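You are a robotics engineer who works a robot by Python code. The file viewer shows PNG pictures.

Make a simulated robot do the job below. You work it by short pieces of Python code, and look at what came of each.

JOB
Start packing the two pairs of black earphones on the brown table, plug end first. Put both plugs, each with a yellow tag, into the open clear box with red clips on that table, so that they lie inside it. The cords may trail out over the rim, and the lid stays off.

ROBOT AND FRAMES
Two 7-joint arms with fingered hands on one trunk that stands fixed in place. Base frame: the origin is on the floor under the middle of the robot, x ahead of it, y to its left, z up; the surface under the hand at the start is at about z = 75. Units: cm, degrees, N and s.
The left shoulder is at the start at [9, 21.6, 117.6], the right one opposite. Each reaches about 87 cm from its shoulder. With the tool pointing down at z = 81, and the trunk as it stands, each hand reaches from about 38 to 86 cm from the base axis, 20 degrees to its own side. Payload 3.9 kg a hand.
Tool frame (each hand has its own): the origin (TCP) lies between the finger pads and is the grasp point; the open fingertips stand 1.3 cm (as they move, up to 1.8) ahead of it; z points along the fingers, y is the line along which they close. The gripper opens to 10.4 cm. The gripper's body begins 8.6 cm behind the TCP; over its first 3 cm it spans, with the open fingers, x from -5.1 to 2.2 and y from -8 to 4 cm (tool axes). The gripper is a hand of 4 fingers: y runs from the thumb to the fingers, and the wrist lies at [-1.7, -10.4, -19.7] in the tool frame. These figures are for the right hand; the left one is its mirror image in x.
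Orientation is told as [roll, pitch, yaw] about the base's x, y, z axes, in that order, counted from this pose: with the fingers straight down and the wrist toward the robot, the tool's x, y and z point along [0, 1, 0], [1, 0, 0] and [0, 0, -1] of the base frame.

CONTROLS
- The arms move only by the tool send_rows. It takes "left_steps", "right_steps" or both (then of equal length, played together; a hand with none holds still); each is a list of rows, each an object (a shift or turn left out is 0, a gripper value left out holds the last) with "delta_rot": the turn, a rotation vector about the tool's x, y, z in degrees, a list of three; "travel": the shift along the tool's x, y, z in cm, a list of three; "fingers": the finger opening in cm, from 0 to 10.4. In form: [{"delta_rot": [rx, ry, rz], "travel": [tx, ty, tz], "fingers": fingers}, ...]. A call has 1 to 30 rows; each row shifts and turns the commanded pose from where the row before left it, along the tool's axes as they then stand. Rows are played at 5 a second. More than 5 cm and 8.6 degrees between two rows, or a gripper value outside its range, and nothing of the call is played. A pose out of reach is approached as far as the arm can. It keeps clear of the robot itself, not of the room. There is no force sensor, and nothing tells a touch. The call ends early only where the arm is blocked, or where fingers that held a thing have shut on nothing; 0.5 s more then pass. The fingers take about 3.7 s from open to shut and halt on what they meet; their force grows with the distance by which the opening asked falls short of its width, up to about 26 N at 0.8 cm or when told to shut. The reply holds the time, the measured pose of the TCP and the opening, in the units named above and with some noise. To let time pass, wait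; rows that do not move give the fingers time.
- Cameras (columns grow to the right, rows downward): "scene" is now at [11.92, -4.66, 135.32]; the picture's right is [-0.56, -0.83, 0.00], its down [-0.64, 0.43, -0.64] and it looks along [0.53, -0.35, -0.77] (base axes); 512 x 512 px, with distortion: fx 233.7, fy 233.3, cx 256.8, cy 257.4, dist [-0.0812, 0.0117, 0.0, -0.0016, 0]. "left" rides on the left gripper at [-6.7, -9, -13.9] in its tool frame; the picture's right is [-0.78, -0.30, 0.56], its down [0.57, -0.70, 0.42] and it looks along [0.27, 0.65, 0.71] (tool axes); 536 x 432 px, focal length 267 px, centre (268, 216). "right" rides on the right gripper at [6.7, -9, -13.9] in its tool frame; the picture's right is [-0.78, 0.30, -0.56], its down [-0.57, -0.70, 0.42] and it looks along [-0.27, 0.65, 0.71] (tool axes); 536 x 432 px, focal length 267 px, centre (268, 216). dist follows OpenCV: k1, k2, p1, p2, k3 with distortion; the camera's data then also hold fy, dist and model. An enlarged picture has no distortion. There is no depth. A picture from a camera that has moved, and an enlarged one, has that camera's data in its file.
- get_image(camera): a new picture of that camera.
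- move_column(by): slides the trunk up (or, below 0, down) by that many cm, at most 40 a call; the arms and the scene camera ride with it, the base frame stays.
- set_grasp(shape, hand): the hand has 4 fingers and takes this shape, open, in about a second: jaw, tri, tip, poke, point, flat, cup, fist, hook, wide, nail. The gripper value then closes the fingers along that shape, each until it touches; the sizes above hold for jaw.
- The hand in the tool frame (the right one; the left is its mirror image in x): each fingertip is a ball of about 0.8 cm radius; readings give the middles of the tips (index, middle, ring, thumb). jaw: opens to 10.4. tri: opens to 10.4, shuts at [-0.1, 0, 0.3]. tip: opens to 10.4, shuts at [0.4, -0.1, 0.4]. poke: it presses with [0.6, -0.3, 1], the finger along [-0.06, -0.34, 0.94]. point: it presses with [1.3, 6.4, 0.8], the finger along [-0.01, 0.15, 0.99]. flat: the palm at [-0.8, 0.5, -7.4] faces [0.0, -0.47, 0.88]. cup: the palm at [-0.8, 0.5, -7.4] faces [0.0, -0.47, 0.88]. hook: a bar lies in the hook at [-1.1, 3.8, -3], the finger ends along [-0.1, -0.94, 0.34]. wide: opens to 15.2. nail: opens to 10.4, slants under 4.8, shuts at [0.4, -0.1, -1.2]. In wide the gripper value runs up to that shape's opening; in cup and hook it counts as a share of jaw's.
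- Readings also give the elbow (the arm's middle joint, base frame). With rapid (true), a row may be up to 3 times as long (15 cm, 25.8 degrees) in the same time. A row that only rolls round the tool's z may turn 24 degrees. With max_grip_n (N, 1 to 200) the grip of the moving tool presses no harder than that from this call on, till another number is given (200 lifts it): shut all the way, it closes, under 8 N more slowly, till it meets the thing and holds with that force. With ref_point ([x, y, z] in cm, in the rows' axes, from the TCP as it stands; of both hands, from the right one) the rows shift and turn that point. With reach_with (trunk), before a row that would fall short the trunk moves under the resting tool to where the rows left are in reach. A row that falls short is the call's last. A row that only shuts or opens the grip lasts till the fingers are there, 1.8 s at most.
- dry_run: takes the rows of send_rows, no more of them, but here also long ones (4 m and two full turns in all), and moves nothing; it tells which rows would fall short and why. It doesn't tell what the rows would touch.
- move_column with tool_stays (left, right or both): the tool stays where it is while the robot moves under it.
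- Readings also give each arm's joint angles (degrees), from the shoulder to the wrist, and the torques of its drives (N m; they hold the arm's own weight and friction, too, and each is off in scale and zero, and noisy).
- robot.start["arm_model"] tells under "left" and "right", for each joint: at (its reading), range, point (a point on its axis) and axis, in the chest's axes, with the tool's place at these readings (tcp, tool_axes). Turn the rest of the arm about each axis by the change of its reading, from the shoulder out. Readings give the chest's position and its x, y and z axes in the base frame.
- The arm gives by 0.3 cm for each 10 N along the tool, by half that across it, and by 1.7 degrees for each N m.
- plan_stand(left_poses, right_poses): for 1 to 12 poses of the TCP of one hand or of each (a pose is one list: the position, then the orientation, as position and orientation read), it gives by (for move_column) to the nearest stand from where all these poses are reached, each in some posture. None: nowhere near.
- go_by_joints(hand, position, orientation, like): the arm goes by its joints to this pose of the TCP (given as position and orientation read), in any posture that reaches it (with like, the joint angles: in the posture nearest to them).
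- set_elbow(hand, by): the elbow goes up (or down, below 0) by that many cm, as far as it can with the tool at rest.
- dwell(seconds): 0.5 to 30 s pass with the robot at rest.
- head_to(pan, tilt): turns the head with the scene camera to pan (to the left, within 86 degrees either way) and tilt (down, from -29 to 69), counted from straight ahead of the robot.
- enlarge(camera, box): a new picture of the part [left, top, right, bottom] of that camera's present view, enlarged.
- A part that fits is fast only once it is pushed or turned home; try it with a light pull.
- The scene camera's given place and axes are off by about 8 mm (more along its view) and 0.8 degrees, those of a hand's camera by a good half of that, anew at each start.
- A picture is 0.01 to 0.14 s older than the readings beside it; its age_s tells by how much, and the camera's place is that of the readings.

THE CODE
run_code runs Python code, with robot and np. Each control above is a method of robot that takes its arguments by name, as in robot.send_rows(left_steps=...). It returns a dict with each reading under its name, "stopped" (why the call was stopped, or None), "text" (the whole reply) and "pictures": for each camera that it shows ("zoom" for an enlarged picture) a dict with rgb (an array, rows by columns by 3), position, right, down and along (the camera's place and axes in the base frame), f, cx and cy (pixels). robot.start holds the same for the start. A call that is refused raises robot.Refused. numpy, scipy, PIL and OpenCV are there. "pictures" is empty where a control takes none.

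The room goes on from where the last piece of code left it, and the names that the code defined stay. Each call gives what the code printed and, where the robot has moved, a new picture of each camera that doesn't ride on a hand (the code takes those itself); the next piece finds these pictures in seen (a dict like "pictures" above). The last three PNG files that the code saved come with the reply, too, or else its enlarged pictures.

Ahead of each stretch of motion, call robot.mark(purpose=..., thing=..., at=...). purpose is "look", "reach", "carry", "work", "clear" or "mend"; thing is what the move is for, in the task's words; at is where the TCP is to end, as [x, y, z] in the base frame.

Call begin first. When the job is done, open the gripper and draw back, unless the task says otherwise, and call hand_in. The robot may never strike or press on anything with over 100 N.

Request:
begin()

```text
The code runs in /workdir/runs/start0.
time: 0.0
left_position: [60.58, -3.49, 110.86]
left_orientation: [0.0, 0.0, 0.0]
left_opening: 10.36
left_shape: jaw
left_fingertips: [[-1.17, 5.89, 0.32], [1.14, 6.11, 0.28], [3.5, 6.01, -0.05], [0.03, -5.92, 0.13]]
left_joint angles: [98.2, 41.3, -66.0, 80.1, -109.7, 84.6, -120.6]
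left_joint torques: [17.13, 4.12, 8.57, -2.81, 0.02, -0.29, -0.06]
left_elbow: [35.93, 29.06, 125.7]
right_position: [45.04, -40.52, 99.94]
right_orientation: [0.0, -0.1, 0.1]
right_opening: 10.36
right_shape: jaw
right_fingertips: [[1.21, 5.97, 0.27], [-1.12, 5.95, 0.42], [-3.44, 5.95, -0.06], [0.02, -6.04, 0.15]]
right_joint angles: [-27.3, 74.3, 33.9, 135.0, 68.3, -71.3, 29.7]
right_joint torques: [7.6, 7.52, 10.22, 1.06, -1.08, 0.57, 0.03]
right_elbow: [1.58, -50.45, 109.89]
trunk travel left (down, up): [-60.7, 33.3]
chest position: [-0.03, -0.09, 115.39]
chest axes: [[1.0, 0.0002, -0.0002], [-0.0002, 1.0, 0.0001], [0.0002, -0.0001, 1.0]]
head pan, tilt: [-34.0, 50.6]
at 0 s; pictures: scene
```

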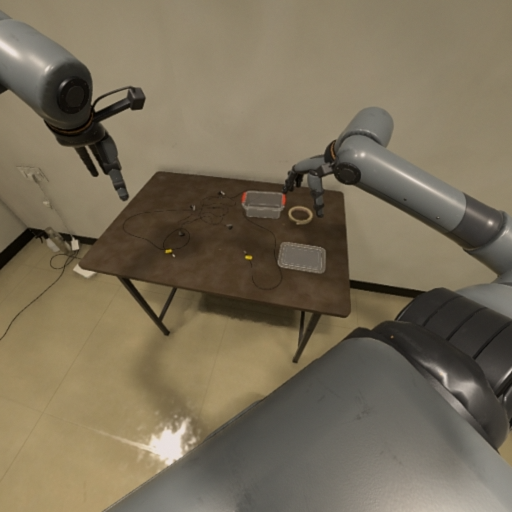

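```python
from PIL import Image
import cv2, json
print(robot.start.keys())
p=robot.start['pictures']['scene']
print({k:v for k,v in p.items() if k!='rgb'})
print(robot.start['arm_model'])
z=robot.enlarge(camera='scene',box=[110,150,340,320])
print(z['text'])
Image.fromarray(z['pictures']['zoom']['rgb']).save('z.png')
for c in ['left','right']:
    r=robot.get_image(camera=c)
    Image.fromarray(r['pictures'][c]['rgb']).save(c+'.png')
    print({k:v for k,v in r['pictures'][c].items() if k!='rgb'})
```

```text
dict_keys(['stopped', 'text', 'time', 'left_position', 'left_orientation', 'left_opening', 'left_shape', 'left_fingertips', 'left_joint angles', 'left_joint torques', 'left_elbow', 'right_position', 'right_orientation', 'right_opening', 'right_shape', 'right_fingertips', 'right_joint angles', 'right_joint torques', 'right_elbow', 'trunk travel left (down, up)', 'chest position', 'chest axes', 'head pan, tilt', 'pictures', 'arm_model'])
{'position': array([ 11.92,  -4.66, 135.32]), 'right': array([-0.5587, -0.8294,  0.    ]), 'down': array([-0.6406,  0.4315, -0.6351]), 'along': array([ 0.5268, -0.3548, -0.7724]), 'f': 233.7, 'cx': 256.8, 'cy': 257.4, 'fy': 233.3, 'dist': array([-0.0812,  0.0117,  0.    , -0.0016,  0.    ]), 'model': 'radial', 'age_s': 0.026}
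{'left': {'at': [98.19, 41.34, -65.96, 80.15, -109.75, 84.56, -120.58], 'range': [[-66.0, 170.0], [-23.0, 147.0], [-147.0, 147.0], [2.0, 144.0], [-164.0, 164.0], [-115.0, 115.0], [-172.0, 172.0]], 'point': [[6.98, 15.37, 0.01], [9.01, 21.63, 2.25], [16.85, 24.69, 4.37], [36.06, 29.05, 9.9], [43.59, 21.21, 13.03], [50.06, -1.78, 15.15], [53.37, -1.78, 10.76]], 'axis': [[0.0, -0.9554, -0.2954], [-0.1426, -0.2924, 0.9456], [-0.9031, -0.3525, -0.2452], [0.2953, -0.0951, -0.9507], [-0.4617, 0.8569, -0.2291], [0.6875, 0.509, 0.518], [-0.6017, -0.0001, 0.7987]], 'slides': [False, False, False, False, False, False, False], 'tcp': [60.5, -3.46, -4.51], 'tool_axes': [[-0.0003, 1.0, -0.0001], [1.0, 0.0003, -0.0001], [-0.0001, -0.0001, -1.0]]}, 'right': {'at': [-27.29, 74.25, 33.9, 135.01, 68.34, -71.27, 29.74], 'range': [[-66.0, 170.0], [-23.0, 147.0], [-147.0, 147.0], [2.0, 144.0], [-164.0, 164.0], [-115.0, 115.0], [-172.0, 172.0]], 'point': [[6.98, -15.34, 0.01], [6.04, -22.22, 0.23], [3.88, -30.42, -1.62], [1.67, -50.37, -5.58], [12.41, -47.81, -3.16], [34.55, -42.25, 4.2], [37.86, -42.25, -0.19]], 'axis': [[0.0, -0.9553, 0.2956], [-0.8887, 0.1356, 0.4379], [-0.2493, -0.9446, -0.2135], [-0.1764, -0.1725, 0.9691], [0.8495, 0.4706, 0.2384], [0.397, -0.8679, 0.2986], [0.6018, 0.0005, -0.7987]], 'slides': [False, False, False, False, False, False, False], 'tcp': [44.99, -40.56, -15.46], 'tool_axes': [[-0.0009, 1.0, -0.0001], [1.0, 0.0009, 0.0], [0.0, -0.0001, -1.0]]}}
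2.14 times; it has an f, cx and cy of its own
{'position': array([ 51.53, -10.18, 124.92]), 'right': array([-0.2948, -0.7761, -0.5575]), 'down': array([-0.7014,  0.5719, -0.4255]), 'along': array([ 0.6491,  0.2657, -0.7128]), 'f': 267.0, 'cx': 268.0, 'cy': 216.0, 'age_s': 0.025}
{'position': array([ 36.04, -33.86, 113.86]), 'right': array([ 0.295 , -0.7764,  0.5571]), 'down': array([-0.7011, -0.572 , -0.4258]), 'along': array([ 0.6491, -0.2649, -0.713 ]), 'f': 267.0, 'cx': 268.0, 'cy': 216.0, 'age_s': 0.044}
at 0 s; pictures: z.png, left.png, right.png
```

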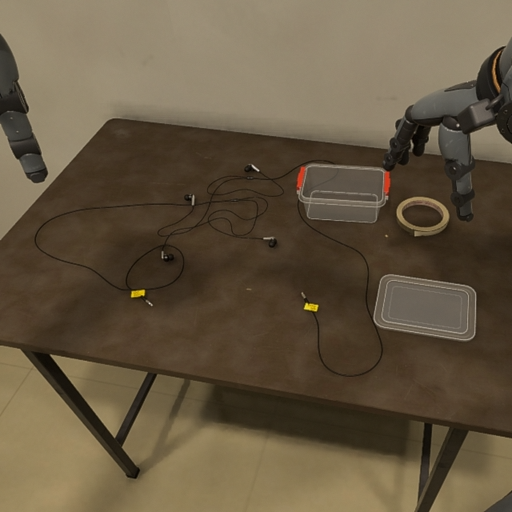

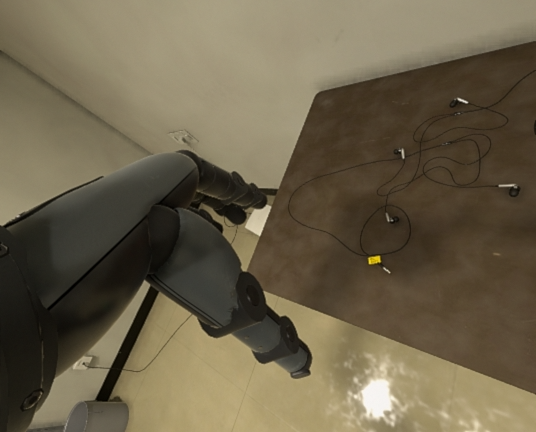

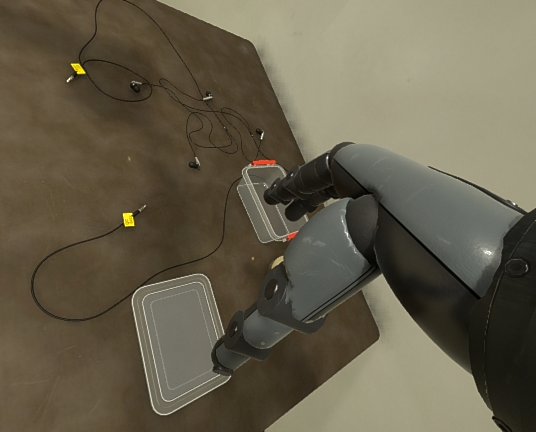

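```python
def ray(p,u,v):
    if 'dist' in p and p['dist'] is not None:
        K=np.array([[p['f'],0,p['cx']],[0,p.get('fy',p['f']),p['cy']],[0,0,1]])
        x,y=cv2.undistortPoints(np.array([[[u,v]]],float),K,np.array(p['dist'],float))[0,0]
    else:
        x=(u-p['cx'])/p['f']; y=(v-p['cy'])/p.get('fy',p['f'])
    d=np.array(p['along'])+x*np.array(p['right'])+y*np.array(p['down'])
    return np.array(p['position'],float), d/np.linalg.norm(d)
def onz(p,u,v,z=75):
    o,d=ray(p,u,v); return o+d*(z-o[2])/d[2]
def proj(p,X):
    q=np.array(X,float)-p['position']
    x=q@p['right']/(q@p['along']); y=q@p['down']/(q@p['along'])
    if 'dist' in p and p['dist'] is not None:
        k1,k2,p1,p2,k3=p['dist']; r2=x*x+y*y
        f=1+k1*r2+k2*r2**2+k3*r2**3
        x,y=x*f+2*p1*x*y+p2*(r2+2*x*x), y*f+p1*(r2+2*y*y)+2*p2*x*y
    return np.array([p['cx']+p['f']*x,p['cy']+p.get('fy',p['f'])*y])
def tri(obs):
    A=np.zeros((3,3));b=np.zeros(3);rs=[]
    for p,u,v in obs:
        o,d=ray(p,u,v);M=np.eye(3)-np.outer(d,d);A+=M;b+=M@o;rs.append((o,M))
    X=np.linalg.solve(A,b)
    return X,[round(float(np.linalg.norm(M@(X-o))),2) for o,M in rs]
def zoom(cam,box,name=None,scale=1):
    r=robot.enlarge(camera=cam,box=[int(b) for b in box]); p=r['pictures']['zoom']
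    if name:
        im=Image.fromarray(p['rgb'])
        if scale!=1: im=im.resize((im.width*scale,im.height*scale),Image.LANCZOS)
        im.save(name)
    return p
np.set_printoptions(precision=2,suppress=True)
zA=zoom('scene',[225,235,275,285],'a.png')
zB=zoom('scene',[145,225,195,275],'b.png')
zC=zoom('scene',[230,170,300,240],'c.png')
print({k:v for k,v in zA.items() if k!='rgb'},zA['rgb'].shape)
```

```text
{'position': array([ 11.92,  -4.66, 135.32]), 'right': array([-0.56, -0.83,  0.  ]), 'down': array([-0.64,  0.43, -0.64]), 'along': array([ 0.53, -0.35, -0.77]), 'f': 2383.7, 'cx': 325.6, 'cy': 229.3, 'age_s': 0.026} (512, 512, 3)
at 0 s; pictures: a.png, b.png, c.png
```

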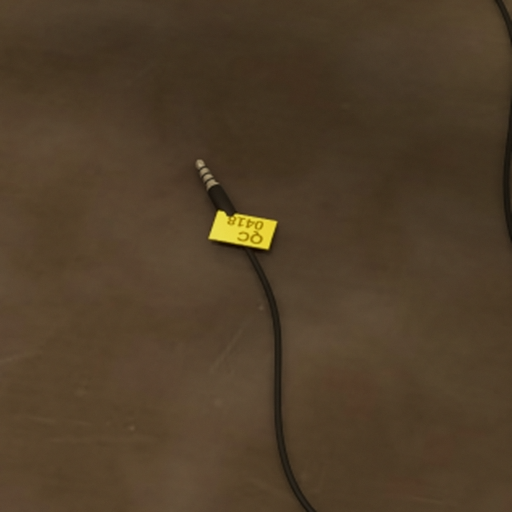

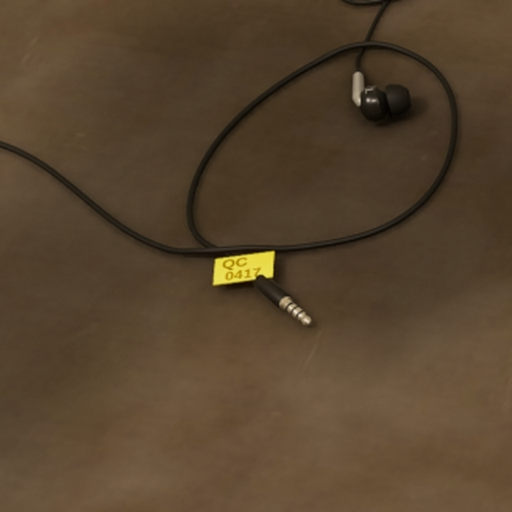

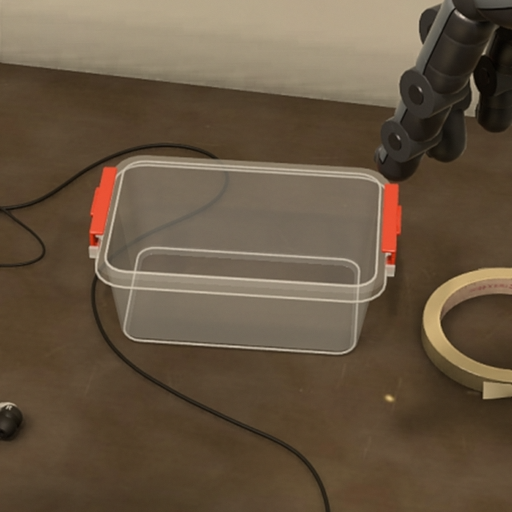

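```python
rA=zoom('right',[100,185,165,250],'a.png')
rB=zoom('right',[45,40,110,105],'b.png')
lB=zoom('left',[345,230,410,295],'c.png')
for p in (rA,rB,lB): print(p['rgb'].shape,p['f'],p['cx'],p['cy'])
```

```text
(432, 536, 3) 1774.6 1168.6 206.0
(432, 536, 3) 1774.6 1534.1 1169.7
(432, 536, 3) 1774.6 -459.8 -93.0
at 0 s; pictures: a.png, b.png, c.png
```

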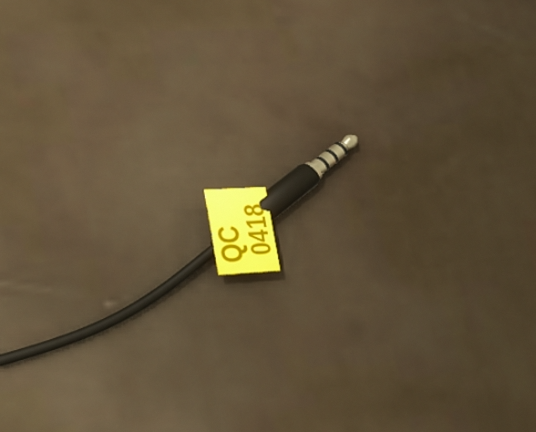

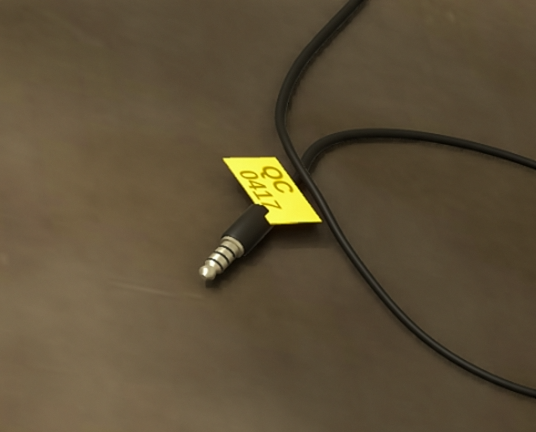

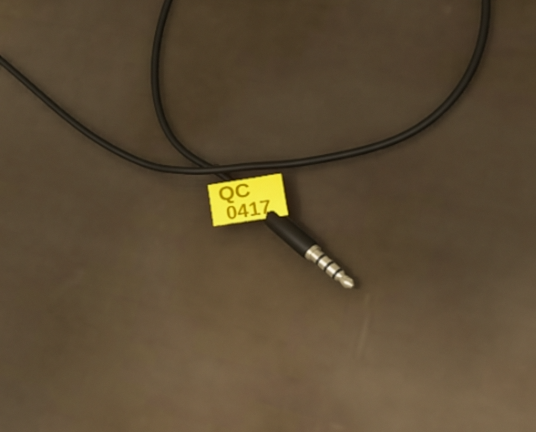

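```python
sT=zoom('scene',[115,160,245,290],'a.png',2)
lT=zoom('left',[360,80,535,255],'b.png',2)
rC=zoom('right',[205,130,325,250],'c.png',2)
```

```text
at 0 s; pictures: a.png, b.png, c.png
```

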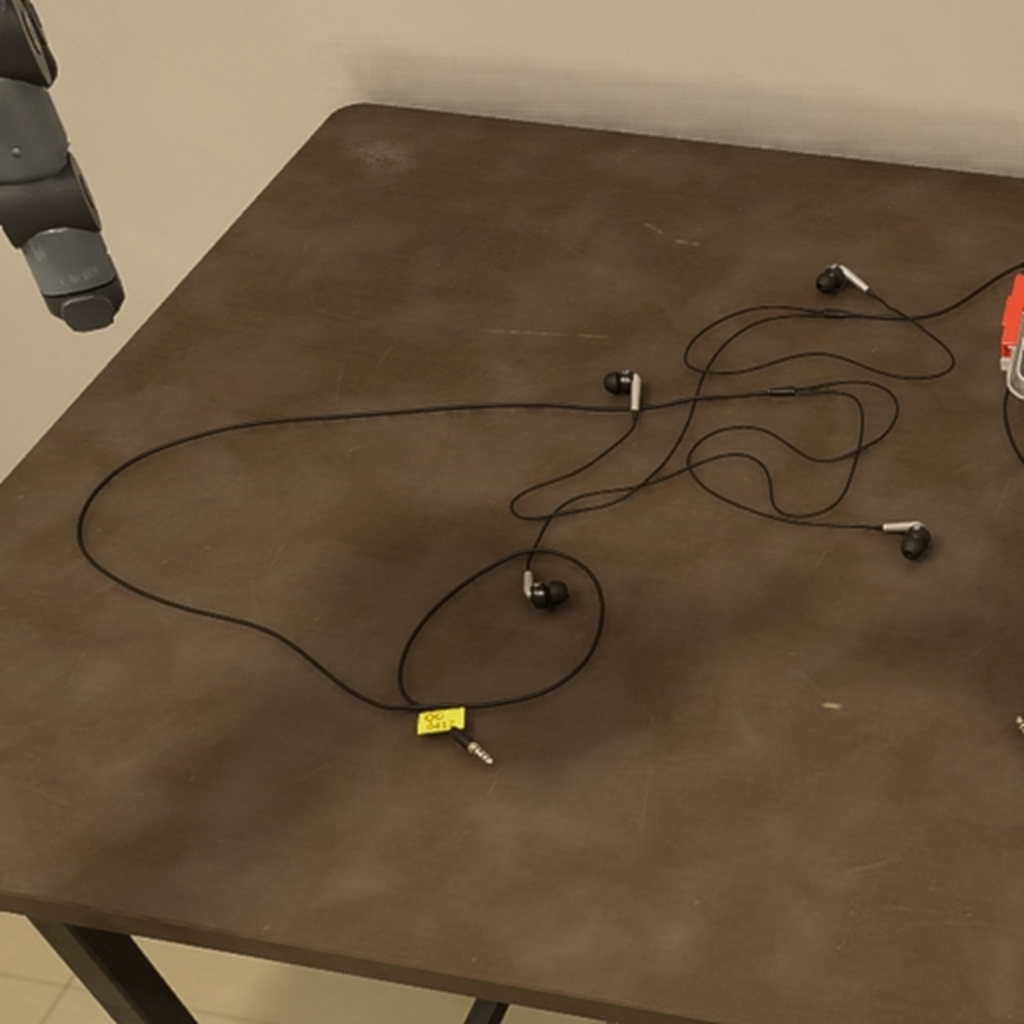

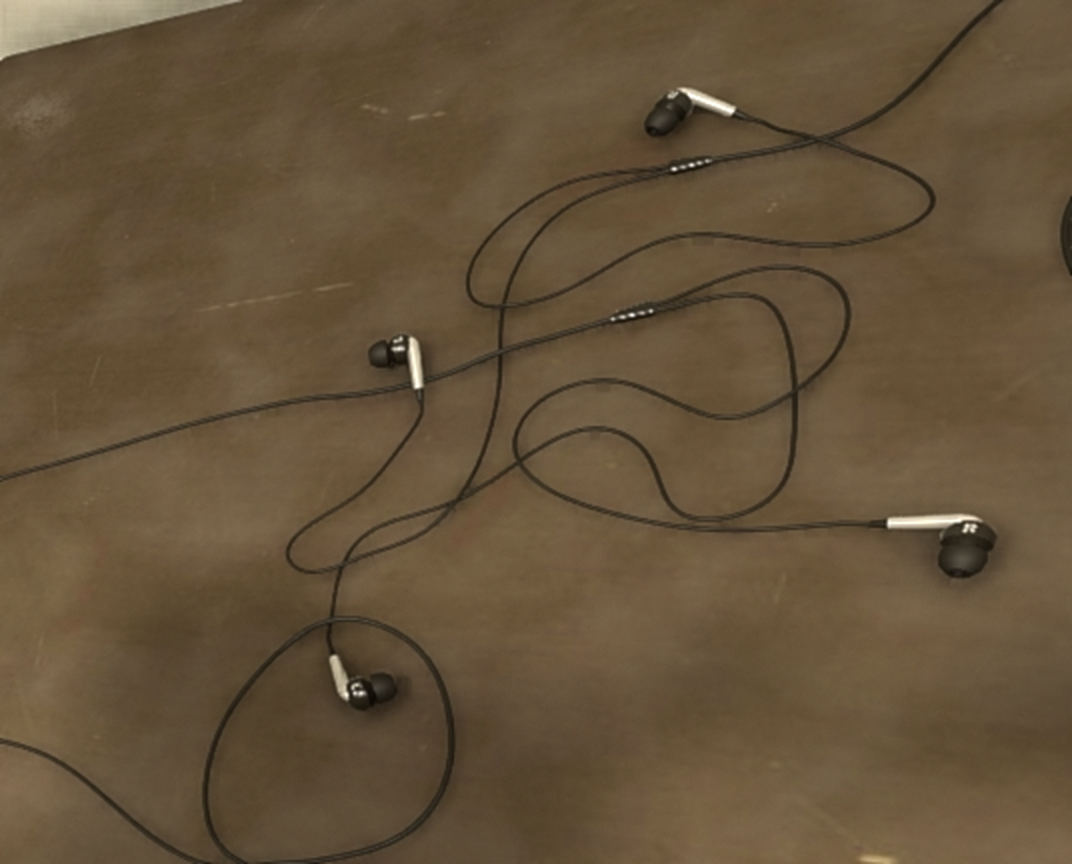

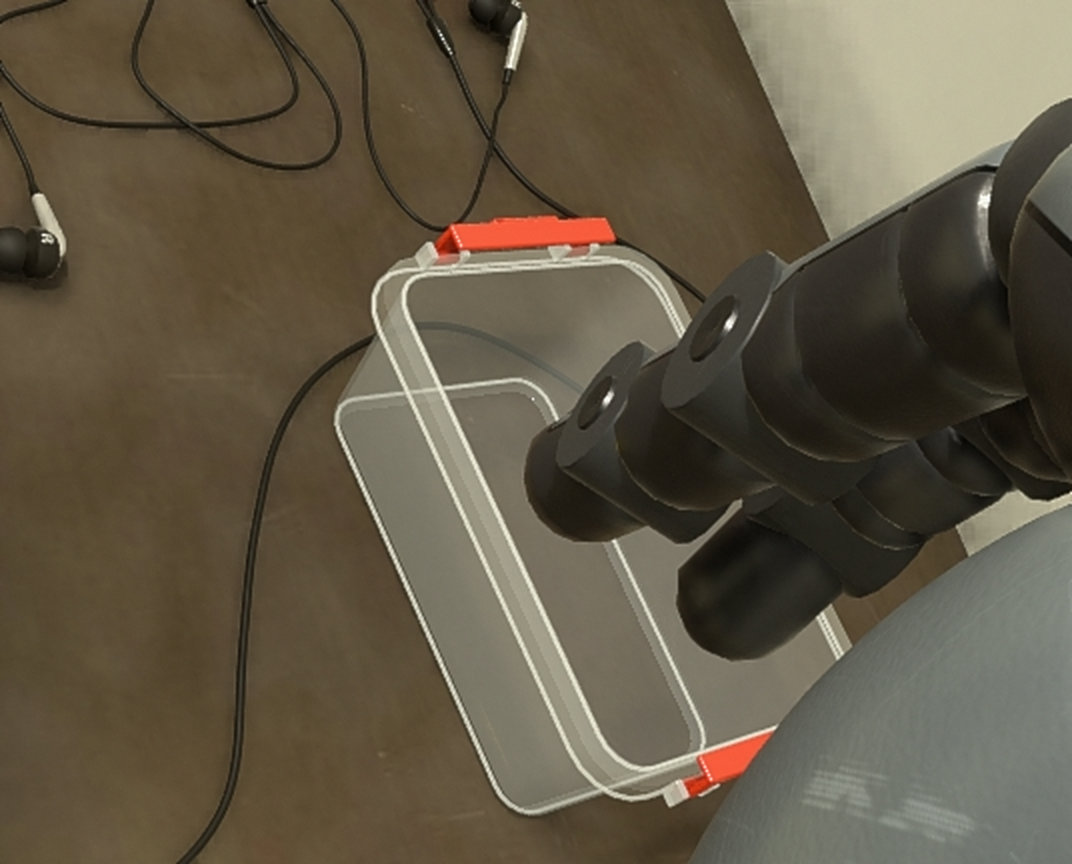

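```python
print('A tip',tri([(zA,199,162),(rA,352,140)]))
print('A collar',tri([(zA,212.5,187),(rA,313,170)]))
print('A bodyend',tri([(zA,229,213),(rA,267,205)]))
print('A tag c1',tri([(zA,209,238),(rA,204,189)]), tri([(zA,269,249),(rA,219,275)]),tri([(zA,277,221),(rA,280,270)]),tri([(zA,218,211),(rA,265,187)]))
print('B tip',tri([(zB,309,322),(rB,205,274),(lB,351,285)]))
print('B tip sr',tri([(zB,309,322),(rB,205,274)]),'sl',tri([(zB,309,322),(lB,351,285)]),'rl',tri([(rB,205,274),(lB,351,285)]))
print('B collar',tri([(zB,283,300),(rB,234,243),(lB,310,251)]))
print('B bodyend',tri([(zB,259,279),(rB,260,211),(lB,271,216)]))
for a,b,c in [((215,258),(223,158),(208,184)),((275,251),(274,157),(283,174)),((273,277),(322,221),(288,215)),((213,285),(271,224),(213,226))]:
    print(tri([(zB,*a),(lB,*c)]))
print('box bottom near-left',tri([(zC,127,338),(rC,338/2,410/2)]))
print('box bottom near-right',tri([(zC,352,351),(rC,520/2,812/2)]))
print('box bottom far-left',tri([(zC,140,251),(rC,535/2,383/2)]))
print('clip L near',tri([(zC,103,234),(rC,456/2,250/2)]))
print('clip L far',tri([(zC,116,168),(rC,615/2,243/2)]))
print('clip R near',tri([(zC,383,252),(rC,699/2,757/2)]))
S0=robot.start['pictures']['scene']
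for n,uv in dict(fl=(158,171),nl=(78,266),nr=(350,317),fr=(344,191)).items(): print(n,onz(S0,*uv))
```

```text
A tip (array([ 56.57, -29.57,  77.09]), [0.25, 0.25])
A collar (array([ 55.48, -29.38,  77.03]), [0.27, 0.27])
A bodyend (array([ 54.18, -29.18,  77.14]), [0.27, 0.27])
A tag c1 (array([ 53.69, -28.08,  77.17]), [0.3, 0.3]) (array([ 52.29, -29.41,  77.14]), [0.32, 0.32]) (array([ 53.05, -30.22,  77.2 ]), [0.31, 0.31]) (array([ 54.46, -28.92,  77.16]), [0.29, 0.29])
B tip (array([68.16, -9.06, 76.13]), [0.55, 0.13, 0.44])
B tip sr (array([67.43, -9.47, 76.81]), [0.2, 0.2]) sl (array([68.45, -9.11, 75.57]), [0.48, 0.48]) rl (array([68.51, -8.68, 75.81]), [0.04, 0.04])
B collar (array([69.45, -8.71, 76.18]), [0.52, 0.1, 0.43])
B bodyend (array([70.73, -8.37, 76.27]), [0.52, 0.1, 0.42])
(array([72.65, -7.5 , 75.92]), [0.45, 0.45])
(array([71.82, -9.32, 75.88]), [0.45, 0.45])
(array([70.79, -8.82, 75.83]), [0.47, 0.47])
(array([71.56, -7.  , 75.88]), [0.47, 0.47])
box bottom near-left (array([ 70.16, -39.51,  77.68]), [0.11, 0.11])
box bottom near-right (array([ 62.33, -48.12,  78.33]), [0.23, 0.23])
box bottom far-left (array([ 75.61, -43.89,  77.78]), [0.0, 0.0])
clip L near (array([ 71.24, -39.08,  83.64]), [0.04, 0.04])
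clip L far (array([ 75.62, -42.62,  83.49]), [0.11, 0.11])
clip R near (array([ 61.57, -48.91,  84.7 ]), [0.17, 0.17])
fl [126.77 -22.79  75.  ]
nl [83.75 19.96 75.  ]
nr [ 20.43 -41.97  75.  ]
fr [ 63.2  -86.29  75.  ]
at 0 s; pictures: none, as the robot has not moved
```

```python
rT=zoom('right',[110,25,290,205],'a.png',2)
rL=zoom('right',[90,245,270,425],'b.png',2)
sL=zoom('scene',[235,185,345,295],'c.png',2)
```

```text
at 0 s; pictures: a.png, b.png, c.png
```

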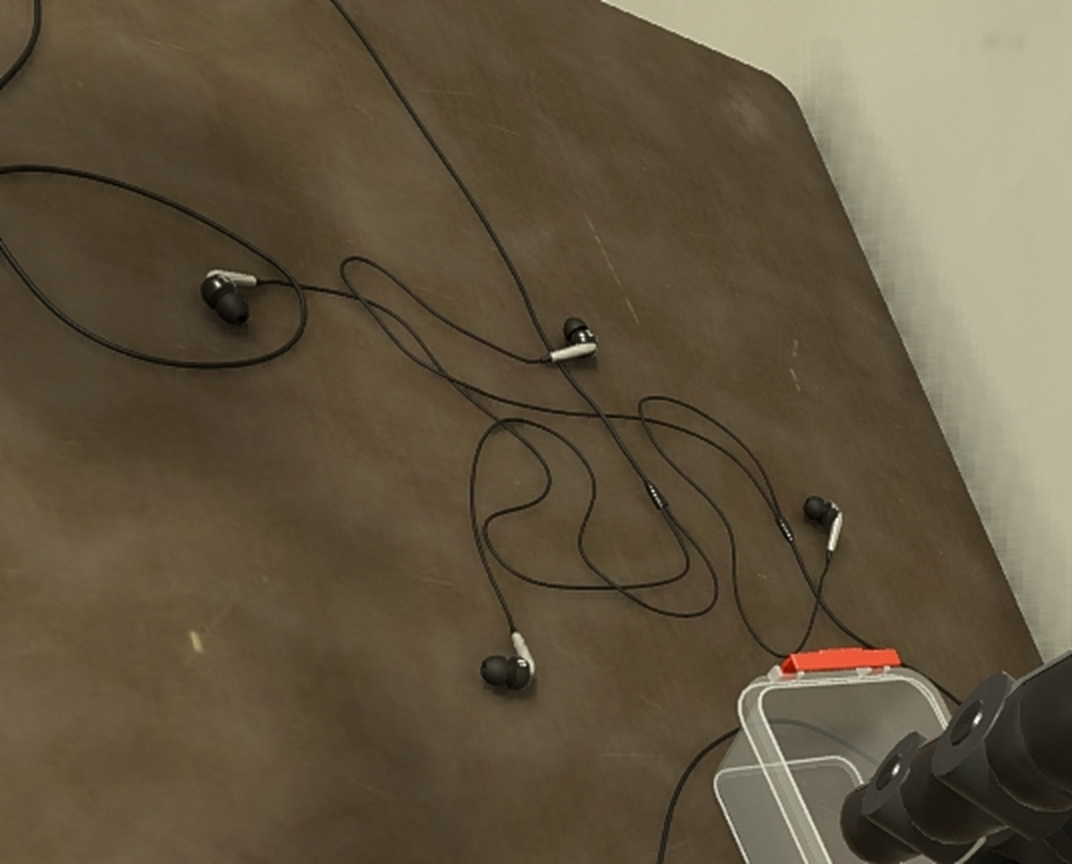

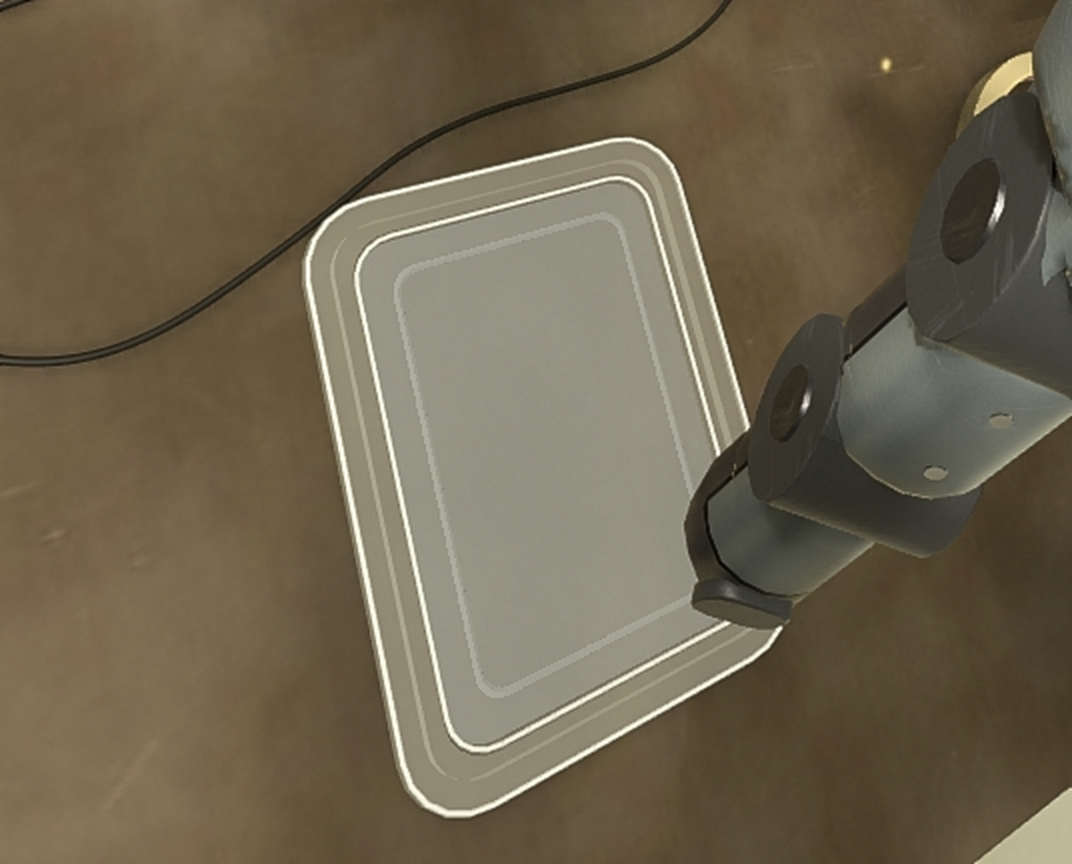

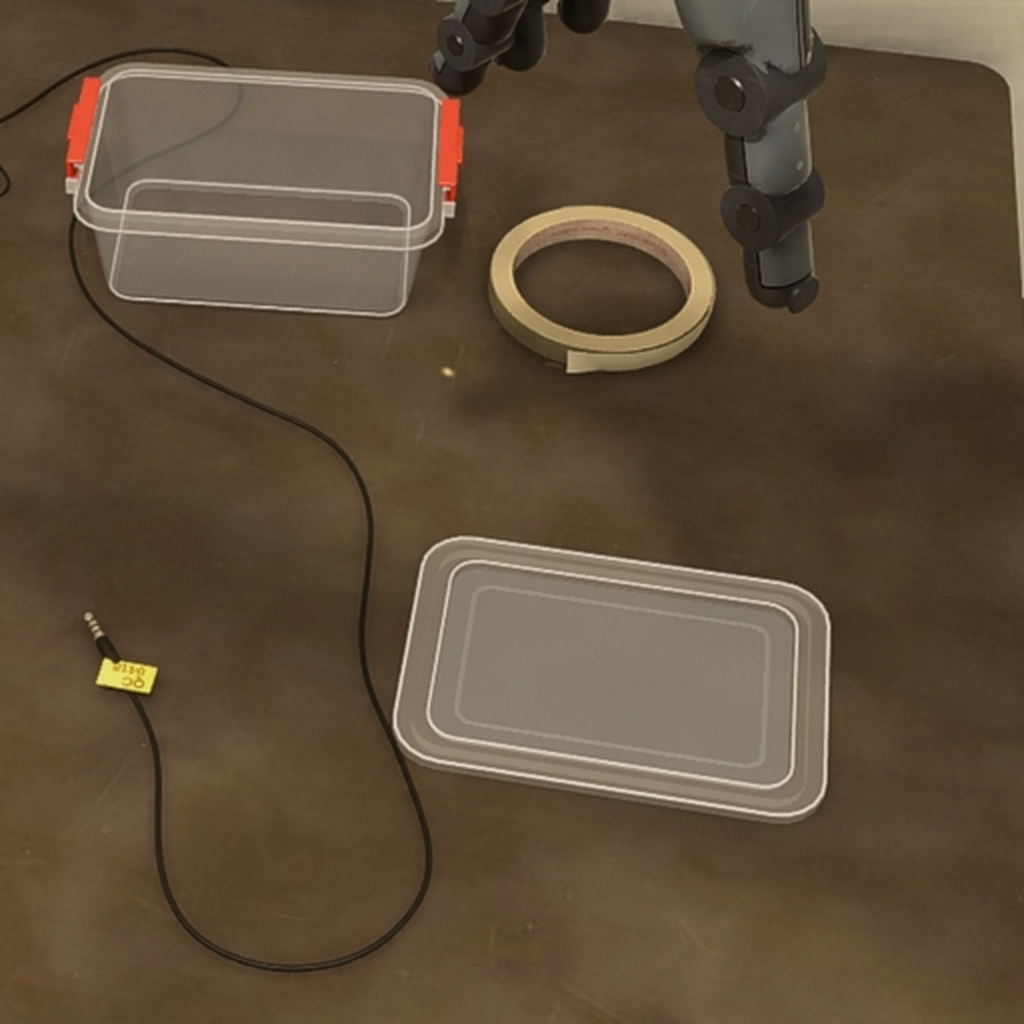

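```python
from scipy.spatial.transform import Rotation as Rot, Slerp
from scipy.optimize import least_squares
for p in (zA,zB,zC,sT,sL,S0): p['cam']='scene'
for p in (rA,rB,rC,rT,rL): p['cam']='right'
for p in (lB,lT): p['cam']='left'
_zoom=zoom
def zoom(cam,box,name=None,scale=1):
    p=_zoom(cam,box,name,scale); p['cam']=cam; return p
def shot(cam,name=None,scale=1):
    r=robot.get_image(camera=cam); p=r['pictures'][cam]; p['cam']=cam
    if name:
        im=Image.fromarray(p['rgb']); im.resize((im.width*scale,im.height*scale),Image.LANCZOS).save(name)
    return p
CAL={c:np.zeros(6) for c in ('scene','right','left')}
def cor(p,cal=None):
    c=(cal or CAL)[p['cam']]
    R=np.array([p['right'],p['down'],p['along']]).T
    q={k:v for k,v in p.items()}
    q['position']=np.array(p['position'])+R@c[:3]
    R2=R@Rot.from_rotvec(np.radians(c[3:])).as_matrix()
    q['right'],q['down'],q['along']=R2.T
    return q
h=lambda p,u,v:(p,u/2,v/2)
# name: (height above table or None, obs)
F={
'Atip':(0.3,[(zA,199,162),(rA,352,140)]),
'Acol':(0.3,[(zA,212.5,187),(rA,313,170)]),
'At1':(0.42,[(zA,209,238),(rA,204,189)]),
'At2':(0.42,[(zA,269,249),(rA,219,275)]),
'At3':(0.42,[(zA,277,221),(rA,280,270)]),
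'Btip':(0.3,[(zB,309,322),(rB,205,274),(lB,351,285)]),
'Bcol':(0.3,[(zB,283,300),(rB,234,243),(lB,310,251)]),
'Bt1':(0.42,[(zB,215,258),(rB,274,157),(lB,208,184)]),
'Bt2':(0.42,[(zB,275,251),(rB,322,221),(lB,283,174)]),
'Bt3':(0.42,[(zB,273,277),(rB,271,224),(lB,288,215)]),
'Bt4':(0.42,[(zB,213,285),(rB,223,158),(lB,213,226)]),
'spot':(0,[h(sL,447,372),h(rL,886,65)]),
'scr':(0,[h(sT,831,706),h(rT,196,641)]),
'spl1':(0.2,[h(sT,781,391),h(rT,657,496),h(lT,633,314)]),
'spl2':(0.2,[h(sT,834,314),h(rT,786,530),h(lT,691,165)]),
'x1':(0.2,[h(sT,696,399),h(rT,603,415),h(lT,501,352)]),
'x2':(0.2,[h(sT,912,319),h(rT,818,601),h(lT,820,139)]),
'x3':(0.2,[h(sT,535,550),h(rT,298,286),h(lT,332,621)]),
'stemR':(None,[h(sT,884,527),h(rT,515,634),h(lT,888,523)]),
'clipLn':(None,[(zC,103,234),h(rC,456,250)]),
'clipLf':(None,[(zC,116,168),h(rC,615,243)]),
'clipRn':(None,[(zC,383,252),h(rC,699,757)]),
}
def BA(F,verbose=True):
    names=list(F); cams=['scene','right','left']
    X0=np.array([tri([(cor(p),u,v) for p,u,v in F[n][1]])[0] for n in names])
    x0=np.r_[np.concatenate([CAL[c] for c in cams]),75.5,X0.ravel()]
    sig={'scene':np.array([.5,.5,.9,.5,.5,.5]),'right':np.array([.28,.28,.45,.28,.28,.28]),'left':np.array([.28,.28,.45,.28,.28,.28])}
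    def res(x):
        cal={c:x[6*i:6*i+6] for i,c in enumerate(cams)}; zt=x[18]; X=x[19:].reshape(-1,3)
        r=[cal[c]/sig[c] for c in cams]+[[(zt-75)/1.0]]
        cache={}
        for n,P in zip(names,X):
            hh,obs=F[n]
            if hh is not None: r.append([(P[2]-zt-hh)/0.08])
            for p,u,v in obs:
                if id(p) not in cache: cache[id(p)]=cor(p,cal)
                q=cache[id(p)]
                d=np.linalg.norm(P-q['position'])
                r.append((proj(q,P)-[u,v])/np.hypot(1.0,p['f']*0.04/d))
        return np.concatenate(r)
    s=least_squares(res,x0); x=s.x
    cov=np.linalg.inv(s.jac.T@s.jac); sd=np.sqrt(np.diag(cov))
    for i,c in enumerate(cams): CAL[c]=x[6*i:6*i+6]
    P=dict(zip(names,x[19:].reshape(-1,3)))
    if verbose:
        print('cost',s.cost,len(s.fun)-len(x),CAL,'table',x[18],sd[18])
        for i,n in enumerate(names): print(n,P[n],sd[19+3*i:22+3*i])
    return P,x[18]
P,ZT=BA(F)
def ortho(p,x0,x1,y0,y1,z,s=10):
    q=cor(p); xs=np.arange(x1,x0,-1/s); ys=np.arange(y1,y0,-1/s)
    G=np.stack(np.meshgrid(xs,ys,indexing='ij')+[np.full((len(xs),len(ys)),z)] if isinstance(np.meshgrid(xs,ys),list) else list(np.meshgrid(xs,ys,indexing='ij'))+[np.full((len(xs),len(ys)),z)],-1)
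    uv=proj(q,G.reshape(-1,3)).T.reshape(len(xs),len(ys),2).astype(np.float32)
    im=cv2.remap(p['rgb'],uv[...,0],uv[...,1],cv2.INTER_CUBIC)
    im=np.clip(im*1.5,0,255).astype(np.uint8)
    for x in range(int(np.ceil(x0/10))*10,int(x1)+1,10):
        for y in range(int(np.ceil(y0/10))*10,int(y1)+1,10):
            c=(int((y1-y)*s),int((x1-x)*s)); cv2.drawMarker(im,c,(0,255,255),cv2.MARKER_CROSS,6); cv2.putText(im,f'{x},{y}',(c[0]+3,c[1]-3),0,0.33,(0,255,255))
    return im
sAll=zoom('scene',[115,130,335,350])
Image.fromarray(ortho(sAll,30,110,-70,15,ZT,11)).save('a.png')
```

```text
cost 12.358643168116519 64 {'scene': array([-0.67, -0.23, -0.17, -0.33, -0.03, -0.07]), 'right': array([-0.06,  0.16, -0.09,  0.04,  0.34, -0.32]), 'left': array([ 0.08, -0.07, -0.09,  0.01,  0.  , -0.07])} table 75.15547820875597 0.5599342466569883
Atip [ 57.67 -29.55  75.44] [0.36 0.25 0.56]
Acol [ 56.51 -29.35  75.43] [0.35 0.25 0.56]
At1 [ 54.65 -28.01  75.59] [0.33 0.24 0.56]
At2 [ 53.19 -29.38  75.58] [0.32 0.24 0.56]
At3 [ 54.01 -30.23  75.58] [0.33 0.25 0.56]
Btip [68.6  -8.81 75.44] [0.45 0.28 0.56]
Bcol [69.93 -8.45 75.44] [0.46 0.29 0.56]
Bt1 [72.87 -7.17 75.63] [0.49 0.3  0.56]
Bt2 [72.05 -9.01 75.63] [0.48 0.29 0.56]
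Bt3 [71.01 -8.52 75.58] [0.47 0.29 0.56]
Bt4 [71.8  -6.68 75.59] [0.48 0.3  0.56]
spot [ 60.88 -49.04  75.15] [0.4  0.41 0.57]
scr [ 63.36 -23.    75.14] [0.41 0.24 0.56]
spl1 [ 84.36 -31.29  75.35] [0.62 0.3  0.57]
spl2 [ 88.64 -36.93  75.37] [0.67 0.34 0.57]
x1 [ 86.39 -27.25  75.34] [0.64 0.28 0.57]
x2 [ 86.09 -40.11  75.33] [0.64 0.36 0.57]
x3 [ 80.27 -15.64  75.33] [0.57 0.27 0.57]
stemR [ 71.92 -30.55  75.59] [0.49 0.28 0.57]
clipLn [ 73.77 -39.68  81.48] [0.56 0.33 0.55]
clipLf [ 78.64 -43.52  81.14] [0.64 0.38 0.57]
clipRn [ 64.77 -50.95  81.35] [0.58 0.51 0.65]
at 0 s; pictures: a.png
```

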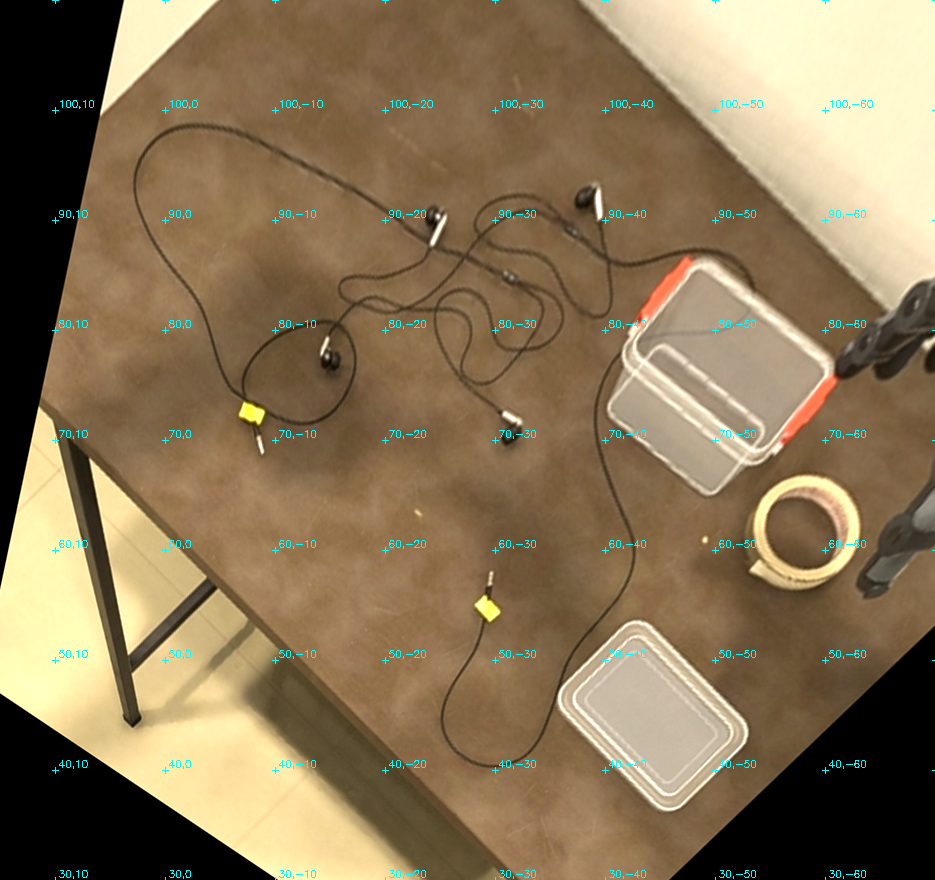

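```python
R0=np.array([[0,1,0],[1,0,0],[0,0,-1.]]).T
def Rof(o): return Rot.from_euler('xyz',o,degrees=True).as_matrix()@R0
def Oof(R): return Rot.from_matrix(R@R0.T).as_euler('xyz',degrees=True)
AM=robot.start['arm_model']
def fk(q,hand='right',chest=(0,0,115.39)):
    m=AM[hand]; R=np.eye(3); t=np.zeros(3); pts=[]
    for i in range(7):
        a=np.array(m['axis'][i]); p=np.array(m['point'][i]); pts.append(R@p+t+chest)
        Ri=Rot.from_rotvec(a*np.radians(q[i]-m['at'][i])).as_matrix()
        t=R@(p-Ri@p)+t; R=R@Ri
    return R@np.array(m['tcp'])+t+chest, R@np.array(m['tool_axes']).T, np.array(pts)
print(fk(AM['right']['at']))
for n,pose in dict(A80=[56,-29.3,76,0,0,80],Am100=[56,-29.3,76,0,0,-100],Bm75=[70.5,-8.3,76,0,0,-75],B105=[70.5,-8.3,76,0,0,105],box50=[72,-47.3,78,0,0,50],box20=[72,-47.3,78,0,0,20],box0=[72,-47.3,78,0,0,0],boxm40=[72,-47.3,78,0,0,-40],boxm75=[72,-47.3,78,0,0,-75],boxm100=[72,-47.3,78,0,0,-100],boxm130=[72,-47.3,78,0,0,-130]).items():
    print(n,robot.plan_stand(right_poses=[pose])['text'])
for n,pose in dict(Bm75=[70.5,-8.3,76,0,0,-75],boxm40=[72,-47.3,80,0,0,-40],boxm60=[72,-47.3,80,0,-20,-50]).items():
    print('L',n,robot.plan_stand(left_poses=[pose])['text'])
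```

```text
(array([ 44.99, -40.56,  99.93]), array([[-0.,  1.,  0.],
       [ 1.,  0., -0.],
       [-0.,  0., -1.]]), array([[  6.98, -15.34, 115.4 ],
       [  6.04, -22.22, 115.62],
       [  3.88, -30.42, 113.77],
       [  1.67, -50.37, 109.81],
       [ 12.41, -47.81, 112.23],
       [ 34.55, -42.25, 119.59],
       [ 37.86, -42.25, 115.2 ]]))
A80 by: -20.0
Am100 by: -10.0
Bm75 by: None
B105 by: None
box50 by: None
box20 by: None
box0 by: None
boxm40 by: -10.0
boxm75 by: None
boxm100 by: None
boxm130 by: None
L Bm75 by: None
L boxm40 by: None
L boxm60 by: None
at 0 s; pictures: scene
```

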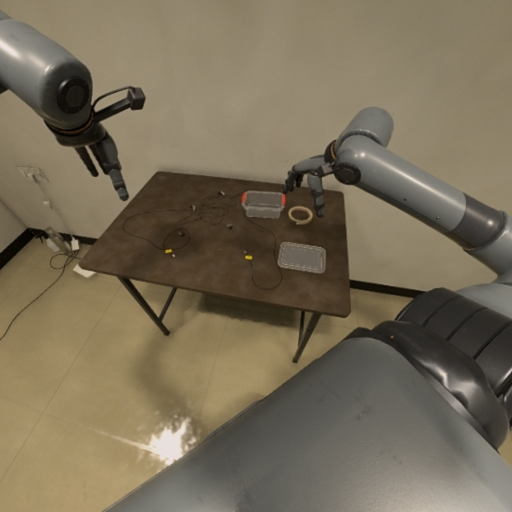

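```python
def rodr(a,th):
    K=np.array([[0,-a[2],a[1]],[a[2],0,-a[0]],[-a[1],a[0],0]]); return np.eye(3)+np.sin(th)*K+(1-np.cos(th))*K@K
AMn={hn:{k:np.array(v,float) for k,v in AM[hn].items()} for hn in AM}
for hn in AMn: AMn[hn]['axis']/=np.linalg.norm(AMn[hn]['axis'],axis=1)[:,None]
def fk(q,hand='right',cz=115.39):
    m=AMn[hand]; R=np.eye(3); t=np.zeros(3); pts=[]; chest=np.array([0,0,cz])
    for i in range(7):
        p=m['point'][i]; pts.append(R@p+t+chest)
        Ri=rodr(m['axis'][i],np.radians(q[i]-m['at'][i]))
        t=R@(p-Ri@p)+t; R=R@Ri
    return R@m['tcp']+t+chest, R@m['tool_axes'].T, np.array(pts)
def ik(pos,R,hand='right',cz=115.39,q0=None,margin=3):
    m=AMn[hand]; lo=m['range'][:,0]+margin; hi=m['range'][:,1]-margin
    q0=np.clip(m['at'] if q0 is None else np.array(q0,float),lo+.1,hi-.1)
    def r(q):
        p,Rq,_=fk(q,hand,cz)
        return np.r_[p-pos,30*Rot.from_matrix(Rq@R.T).as_rotvec(),0.0005*(q-q0)]
    s=least_squares(r,q0,bounds=(lo,hi),max_nfev=60)
    return s.x,np.linalg.norm(s.fun[:6])
rng=np.random.default_rng(0)
def ikbest(pos,R,hand,cz,n=4):
    best=None
    for i in range(n):
        m=AMn[hand]
        q0=None if i==0 else rng.uniform(m['range'][:,0],m['range'][:,1])
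        q,e=ik(np.array(pos,float),R,hand,cz,q0)
        if best is None or e<best[1]-0.02: best=(q,e)
        if e<0.05: break
    return best
for hand in ('right','left'):
  for cz in (105,95):
    for yaw in (-75,-60,-45,105):
        q,e=ikbest([70.5,-8.3,75.5],Rof([0,0,yaw]),hand,cz); print('B',hand,cz,yaw,q.round(),round(e,2))
for cz in (105,98):
    for yaw in (50,20,0,-20,-40,-60,-80):
        q,e=ikbest([72,-47.3,78],Rof([0,0,yaw]),'right',cz); print('box',cz,yaw,q.round(),round(e,2))
```

```text
B right 105 -75 [  75.    9.  -70.   41.   43. -100.  120.] 0.0
B right 105 -60 [ 68.  15. -63.  56.  32. -98. 110.] 0.0
B right 105 -45 [ 65.  23. -65.  68.  32. -92. 100.] 0.0
B right 105 105 [ 77.  15. -40.  21.  91. -86. -91.] 2.07
B right 95 -75 [  79.   12.  -58.   48.   37. -111.  115.] 0.0
B right 95 -60 [  76.   21.  -63.   63.   40. -106.  108.] 0.0
B right 95 -45 [  71.   25.  -58.   73.   34. -101.   95.] 0.0
B right 95 105 [ 85.  17. -36.  21.  91. -95. -86.] 1.27
B left 105 -75 [  99.    0. -144.   21. -161.  -52.  -68.] 1.44
B left 105 -60 [ 66.   5. -37.  47.  58. -62. -23.] 0.0
B left 105 -45 [ 70.  17. -64.  59.  64. -51.  10.] 0.0
B left 105 105 [ 92. -11. -97.  21.  90. -99. 152.] 8.92
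B left 95 -75 [100. -15. 122.  37. 118.  76.  94.] 0.0
B left 95 -60 [ 71.   8. -33.  54.  58. -72. -18.] 0.0
B left 95 -45 [ 65.   3. -26.  60.  38. -75.  -2.] 0.0
B left 95 105 [ 100.   -9.  -92.   21.   90. -107.  149.] 8.22
box 105 50 [ 67.  47. -32.  21.  91. -75. -72.] 2.74
box 105 20 [ 52.  52. -26.  47.  76. -62. -29.] 0.0
box 105 0 [ 45.  56. -31.  62.  63. -56.   5.] 0.0
box 105 -20 [ 43.  54. -30.  66.  44. -61.  33.] 0.0
box 105 -40 [ 45.  51. -33.  64.  33. -70.  56.] 0.0
box 105 -60 [ 50.  43. -31.  56.  22. -80.  72.] 0.0
box 105 -80 [ 59.  37. -38.  40.  22. -86.  88.] 0.0
box 98 50 [ 73.  49. -33.  21.  91. -80. -69.] 2.29
box 98 20 [ 55.  55. -24.  51.  75. -69. -25.] 0.0
box 98 0 [ 51.  61. -33.  65.  67. -62.   7.] 0.0
box 98 -20 [  64.   69.  -58.   49. -102.   55. -164.] 0.0
box 98 -40 [ 51.  57. -37.  69.  40. -75.  57.] 0.0
box 98 -60 [ 58.  54. -45.  62.  37. -84.  76.] 0.0
box 98 -80 [ 64.  44. -45.  47.  31. -92.  88.] 0.0
at 0 s; pictures: none, as the robot has not moved
```

```python
def rows_from(p0,Rc,poses):
    rows=[];p=np.array(p0,float)
    for t in poses:
        p1,R1=np.array(t[0],float),t[1]
        row={'travel':[float(v) for v in Rc.T@(p1-p)],'delta_rot':[float(v) for v in np.degrees(Rot.from_matrix(Rc.T@R1).as_rotvec())]}
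        if len(t)>2 and t[2] is not None: row['fingers']=float(t[2])
        rows.append(row); p,Rc=p1,R1
    return rows
st=robot.start
p0=np.array(st['right_position']);Rr=Rof(st['right_orientation'])
for n,pose in dict(Am100=[56,-29.3,76,0,0,-100],A80=[56,-29.3,76,0,0,80],Bm75=[70.5,-8.3,76,0,0,-75],Bm65=[70.5,-8.3,76,0,0,-65],Bm55=[70.5,-8.3,76,0,0,-55],box20=[72,-47.3,78,0,0,20],box0=[72,-47.3,78,0,0,0],boxm20=[72,-47.3,78,0,0,-20],boxm40=[72,-47.3,78,0,0,-40],boxm60=[72,-47.3,78,0,0,-60],boxm75=[72,-47.3,78,0,0,-75]).items():
    try:
        r=robot.dry_run(right_steps=rows_from(p0,Rr,[(pose[:3],Rof(pose[3:]))]))
        print(n,r['text'],'|',robot.plan_stand(right_poses=[pose])['text'],'\n')
    except robot.Refused as e: print(n,e)
```

```text
Am100 every row is in reach
right fingertips at the last pose, as now bent (base frame): [[56.1, -35.4, 75.7], [53.8, -35.1, 75.6], [51.5, -34.6, 76.0], [57.0, -23.5, 75.9]] | by: -10.0 

A80 every row is in reach
right fingertips at the last pose, as now bent (base frame): [[55.8, -23.3, 75.7], [58.1, -23.6, 75.6], [60.4, -24.2, 75.9], [54.9, -35.3, 75.9]] | by: -20.0 

Bm75 right hand would fall short: row 1 (row 1: the arm is stretched; short by 0.9 cm and 1.0 degrees; the last pose is in reach with the trunk moved by -5.0 cm; with reach_with the robot looks for a place from which the rows are in reach)
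right fingertips at the last pose, as now bent (base frame): [[73.1, -13.8, 75.6], [70.9, -14.5, 75.5], [68.6, -15.0, 75.9], [68.9, -2.6, 75.8]] | by: None 

Bm65 every row is in reach
right fingertips at the last pose, as now bent (base frame): [[74.0, -13.2, 75.6], [72.0, -14.3, 75.5], [69.8, -15.2, 75.9], [67.9, -2.9, 75.8]] | by: None 

Bm55 every row is in reach
right fingertips at the last pose, as now bent (base frame): [[74.8, -12.5, 75.6], [73.0, -13.9, 75.5], [71.0, -15.2, 75.9], [67.0, -3.5, 75.8]] | by: None 

box20 right hand would fall short: row 1 (row 1: the arm is stretched; short by 0.4 cm and 0.0 degrees; the last pose is in reach with the trunk moved by -5.0 cm; with reach_with the robot looks for a place from which the rows are in reach)
right fingertips at the last pose, as now bent (base frame): [[77.1, -44.2, 77.6], [77.9, -46.4, 77.5], [78.7, -48.7, 77.9], [66.3, -49.4, 77.8]] | by: None 

box0 every row is in reach
right fingertips at the last pose, as now bent (base frame): [[77.8, -46.2, 77.6], [77.9, -48.5, 77.5], [77.8, -50.9, 77.9], [65.9, -47.4, 77.8]] | by: None 

boxm20 every row is in reach
right fingertips at the last pose, as now bent (base frame): [[77.9, -48.3, 77.6], [77.2, -50.5, 77.5], [76.3, -52.7, 77.9], [66.3, -45.3, 77.8]] | by: -10.0 

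boxm40 every row is in reach
right fingertips at the last pose, as now bent (base frame): [[77.2, -50.3, 77.6], [75.8, -52.1, 77.5], [74.2, -53.9, 77.9], [67.3, -43.5, 77.8]] | by: -10.0 

boxm60 every row is in reach
right fingertips at the last pose, as now bent (base frame): [[75.9, -51.9, 77.6], [74.0, -53.1, 77.5], [71.8, -54.2, 77.9], [68.9, -42.2, 77.8]] | by: None 

boxm75 every row is in reach
right fingertips at the last pose, as now bent (base frame): [[74.6, -52.8, 77.6], [72.4, -53.5, 77.5], [70.1, -54.0, 77.9], [70.4, -41.6, 77.8]] | by: None
at 0 s; pictures: scene
```

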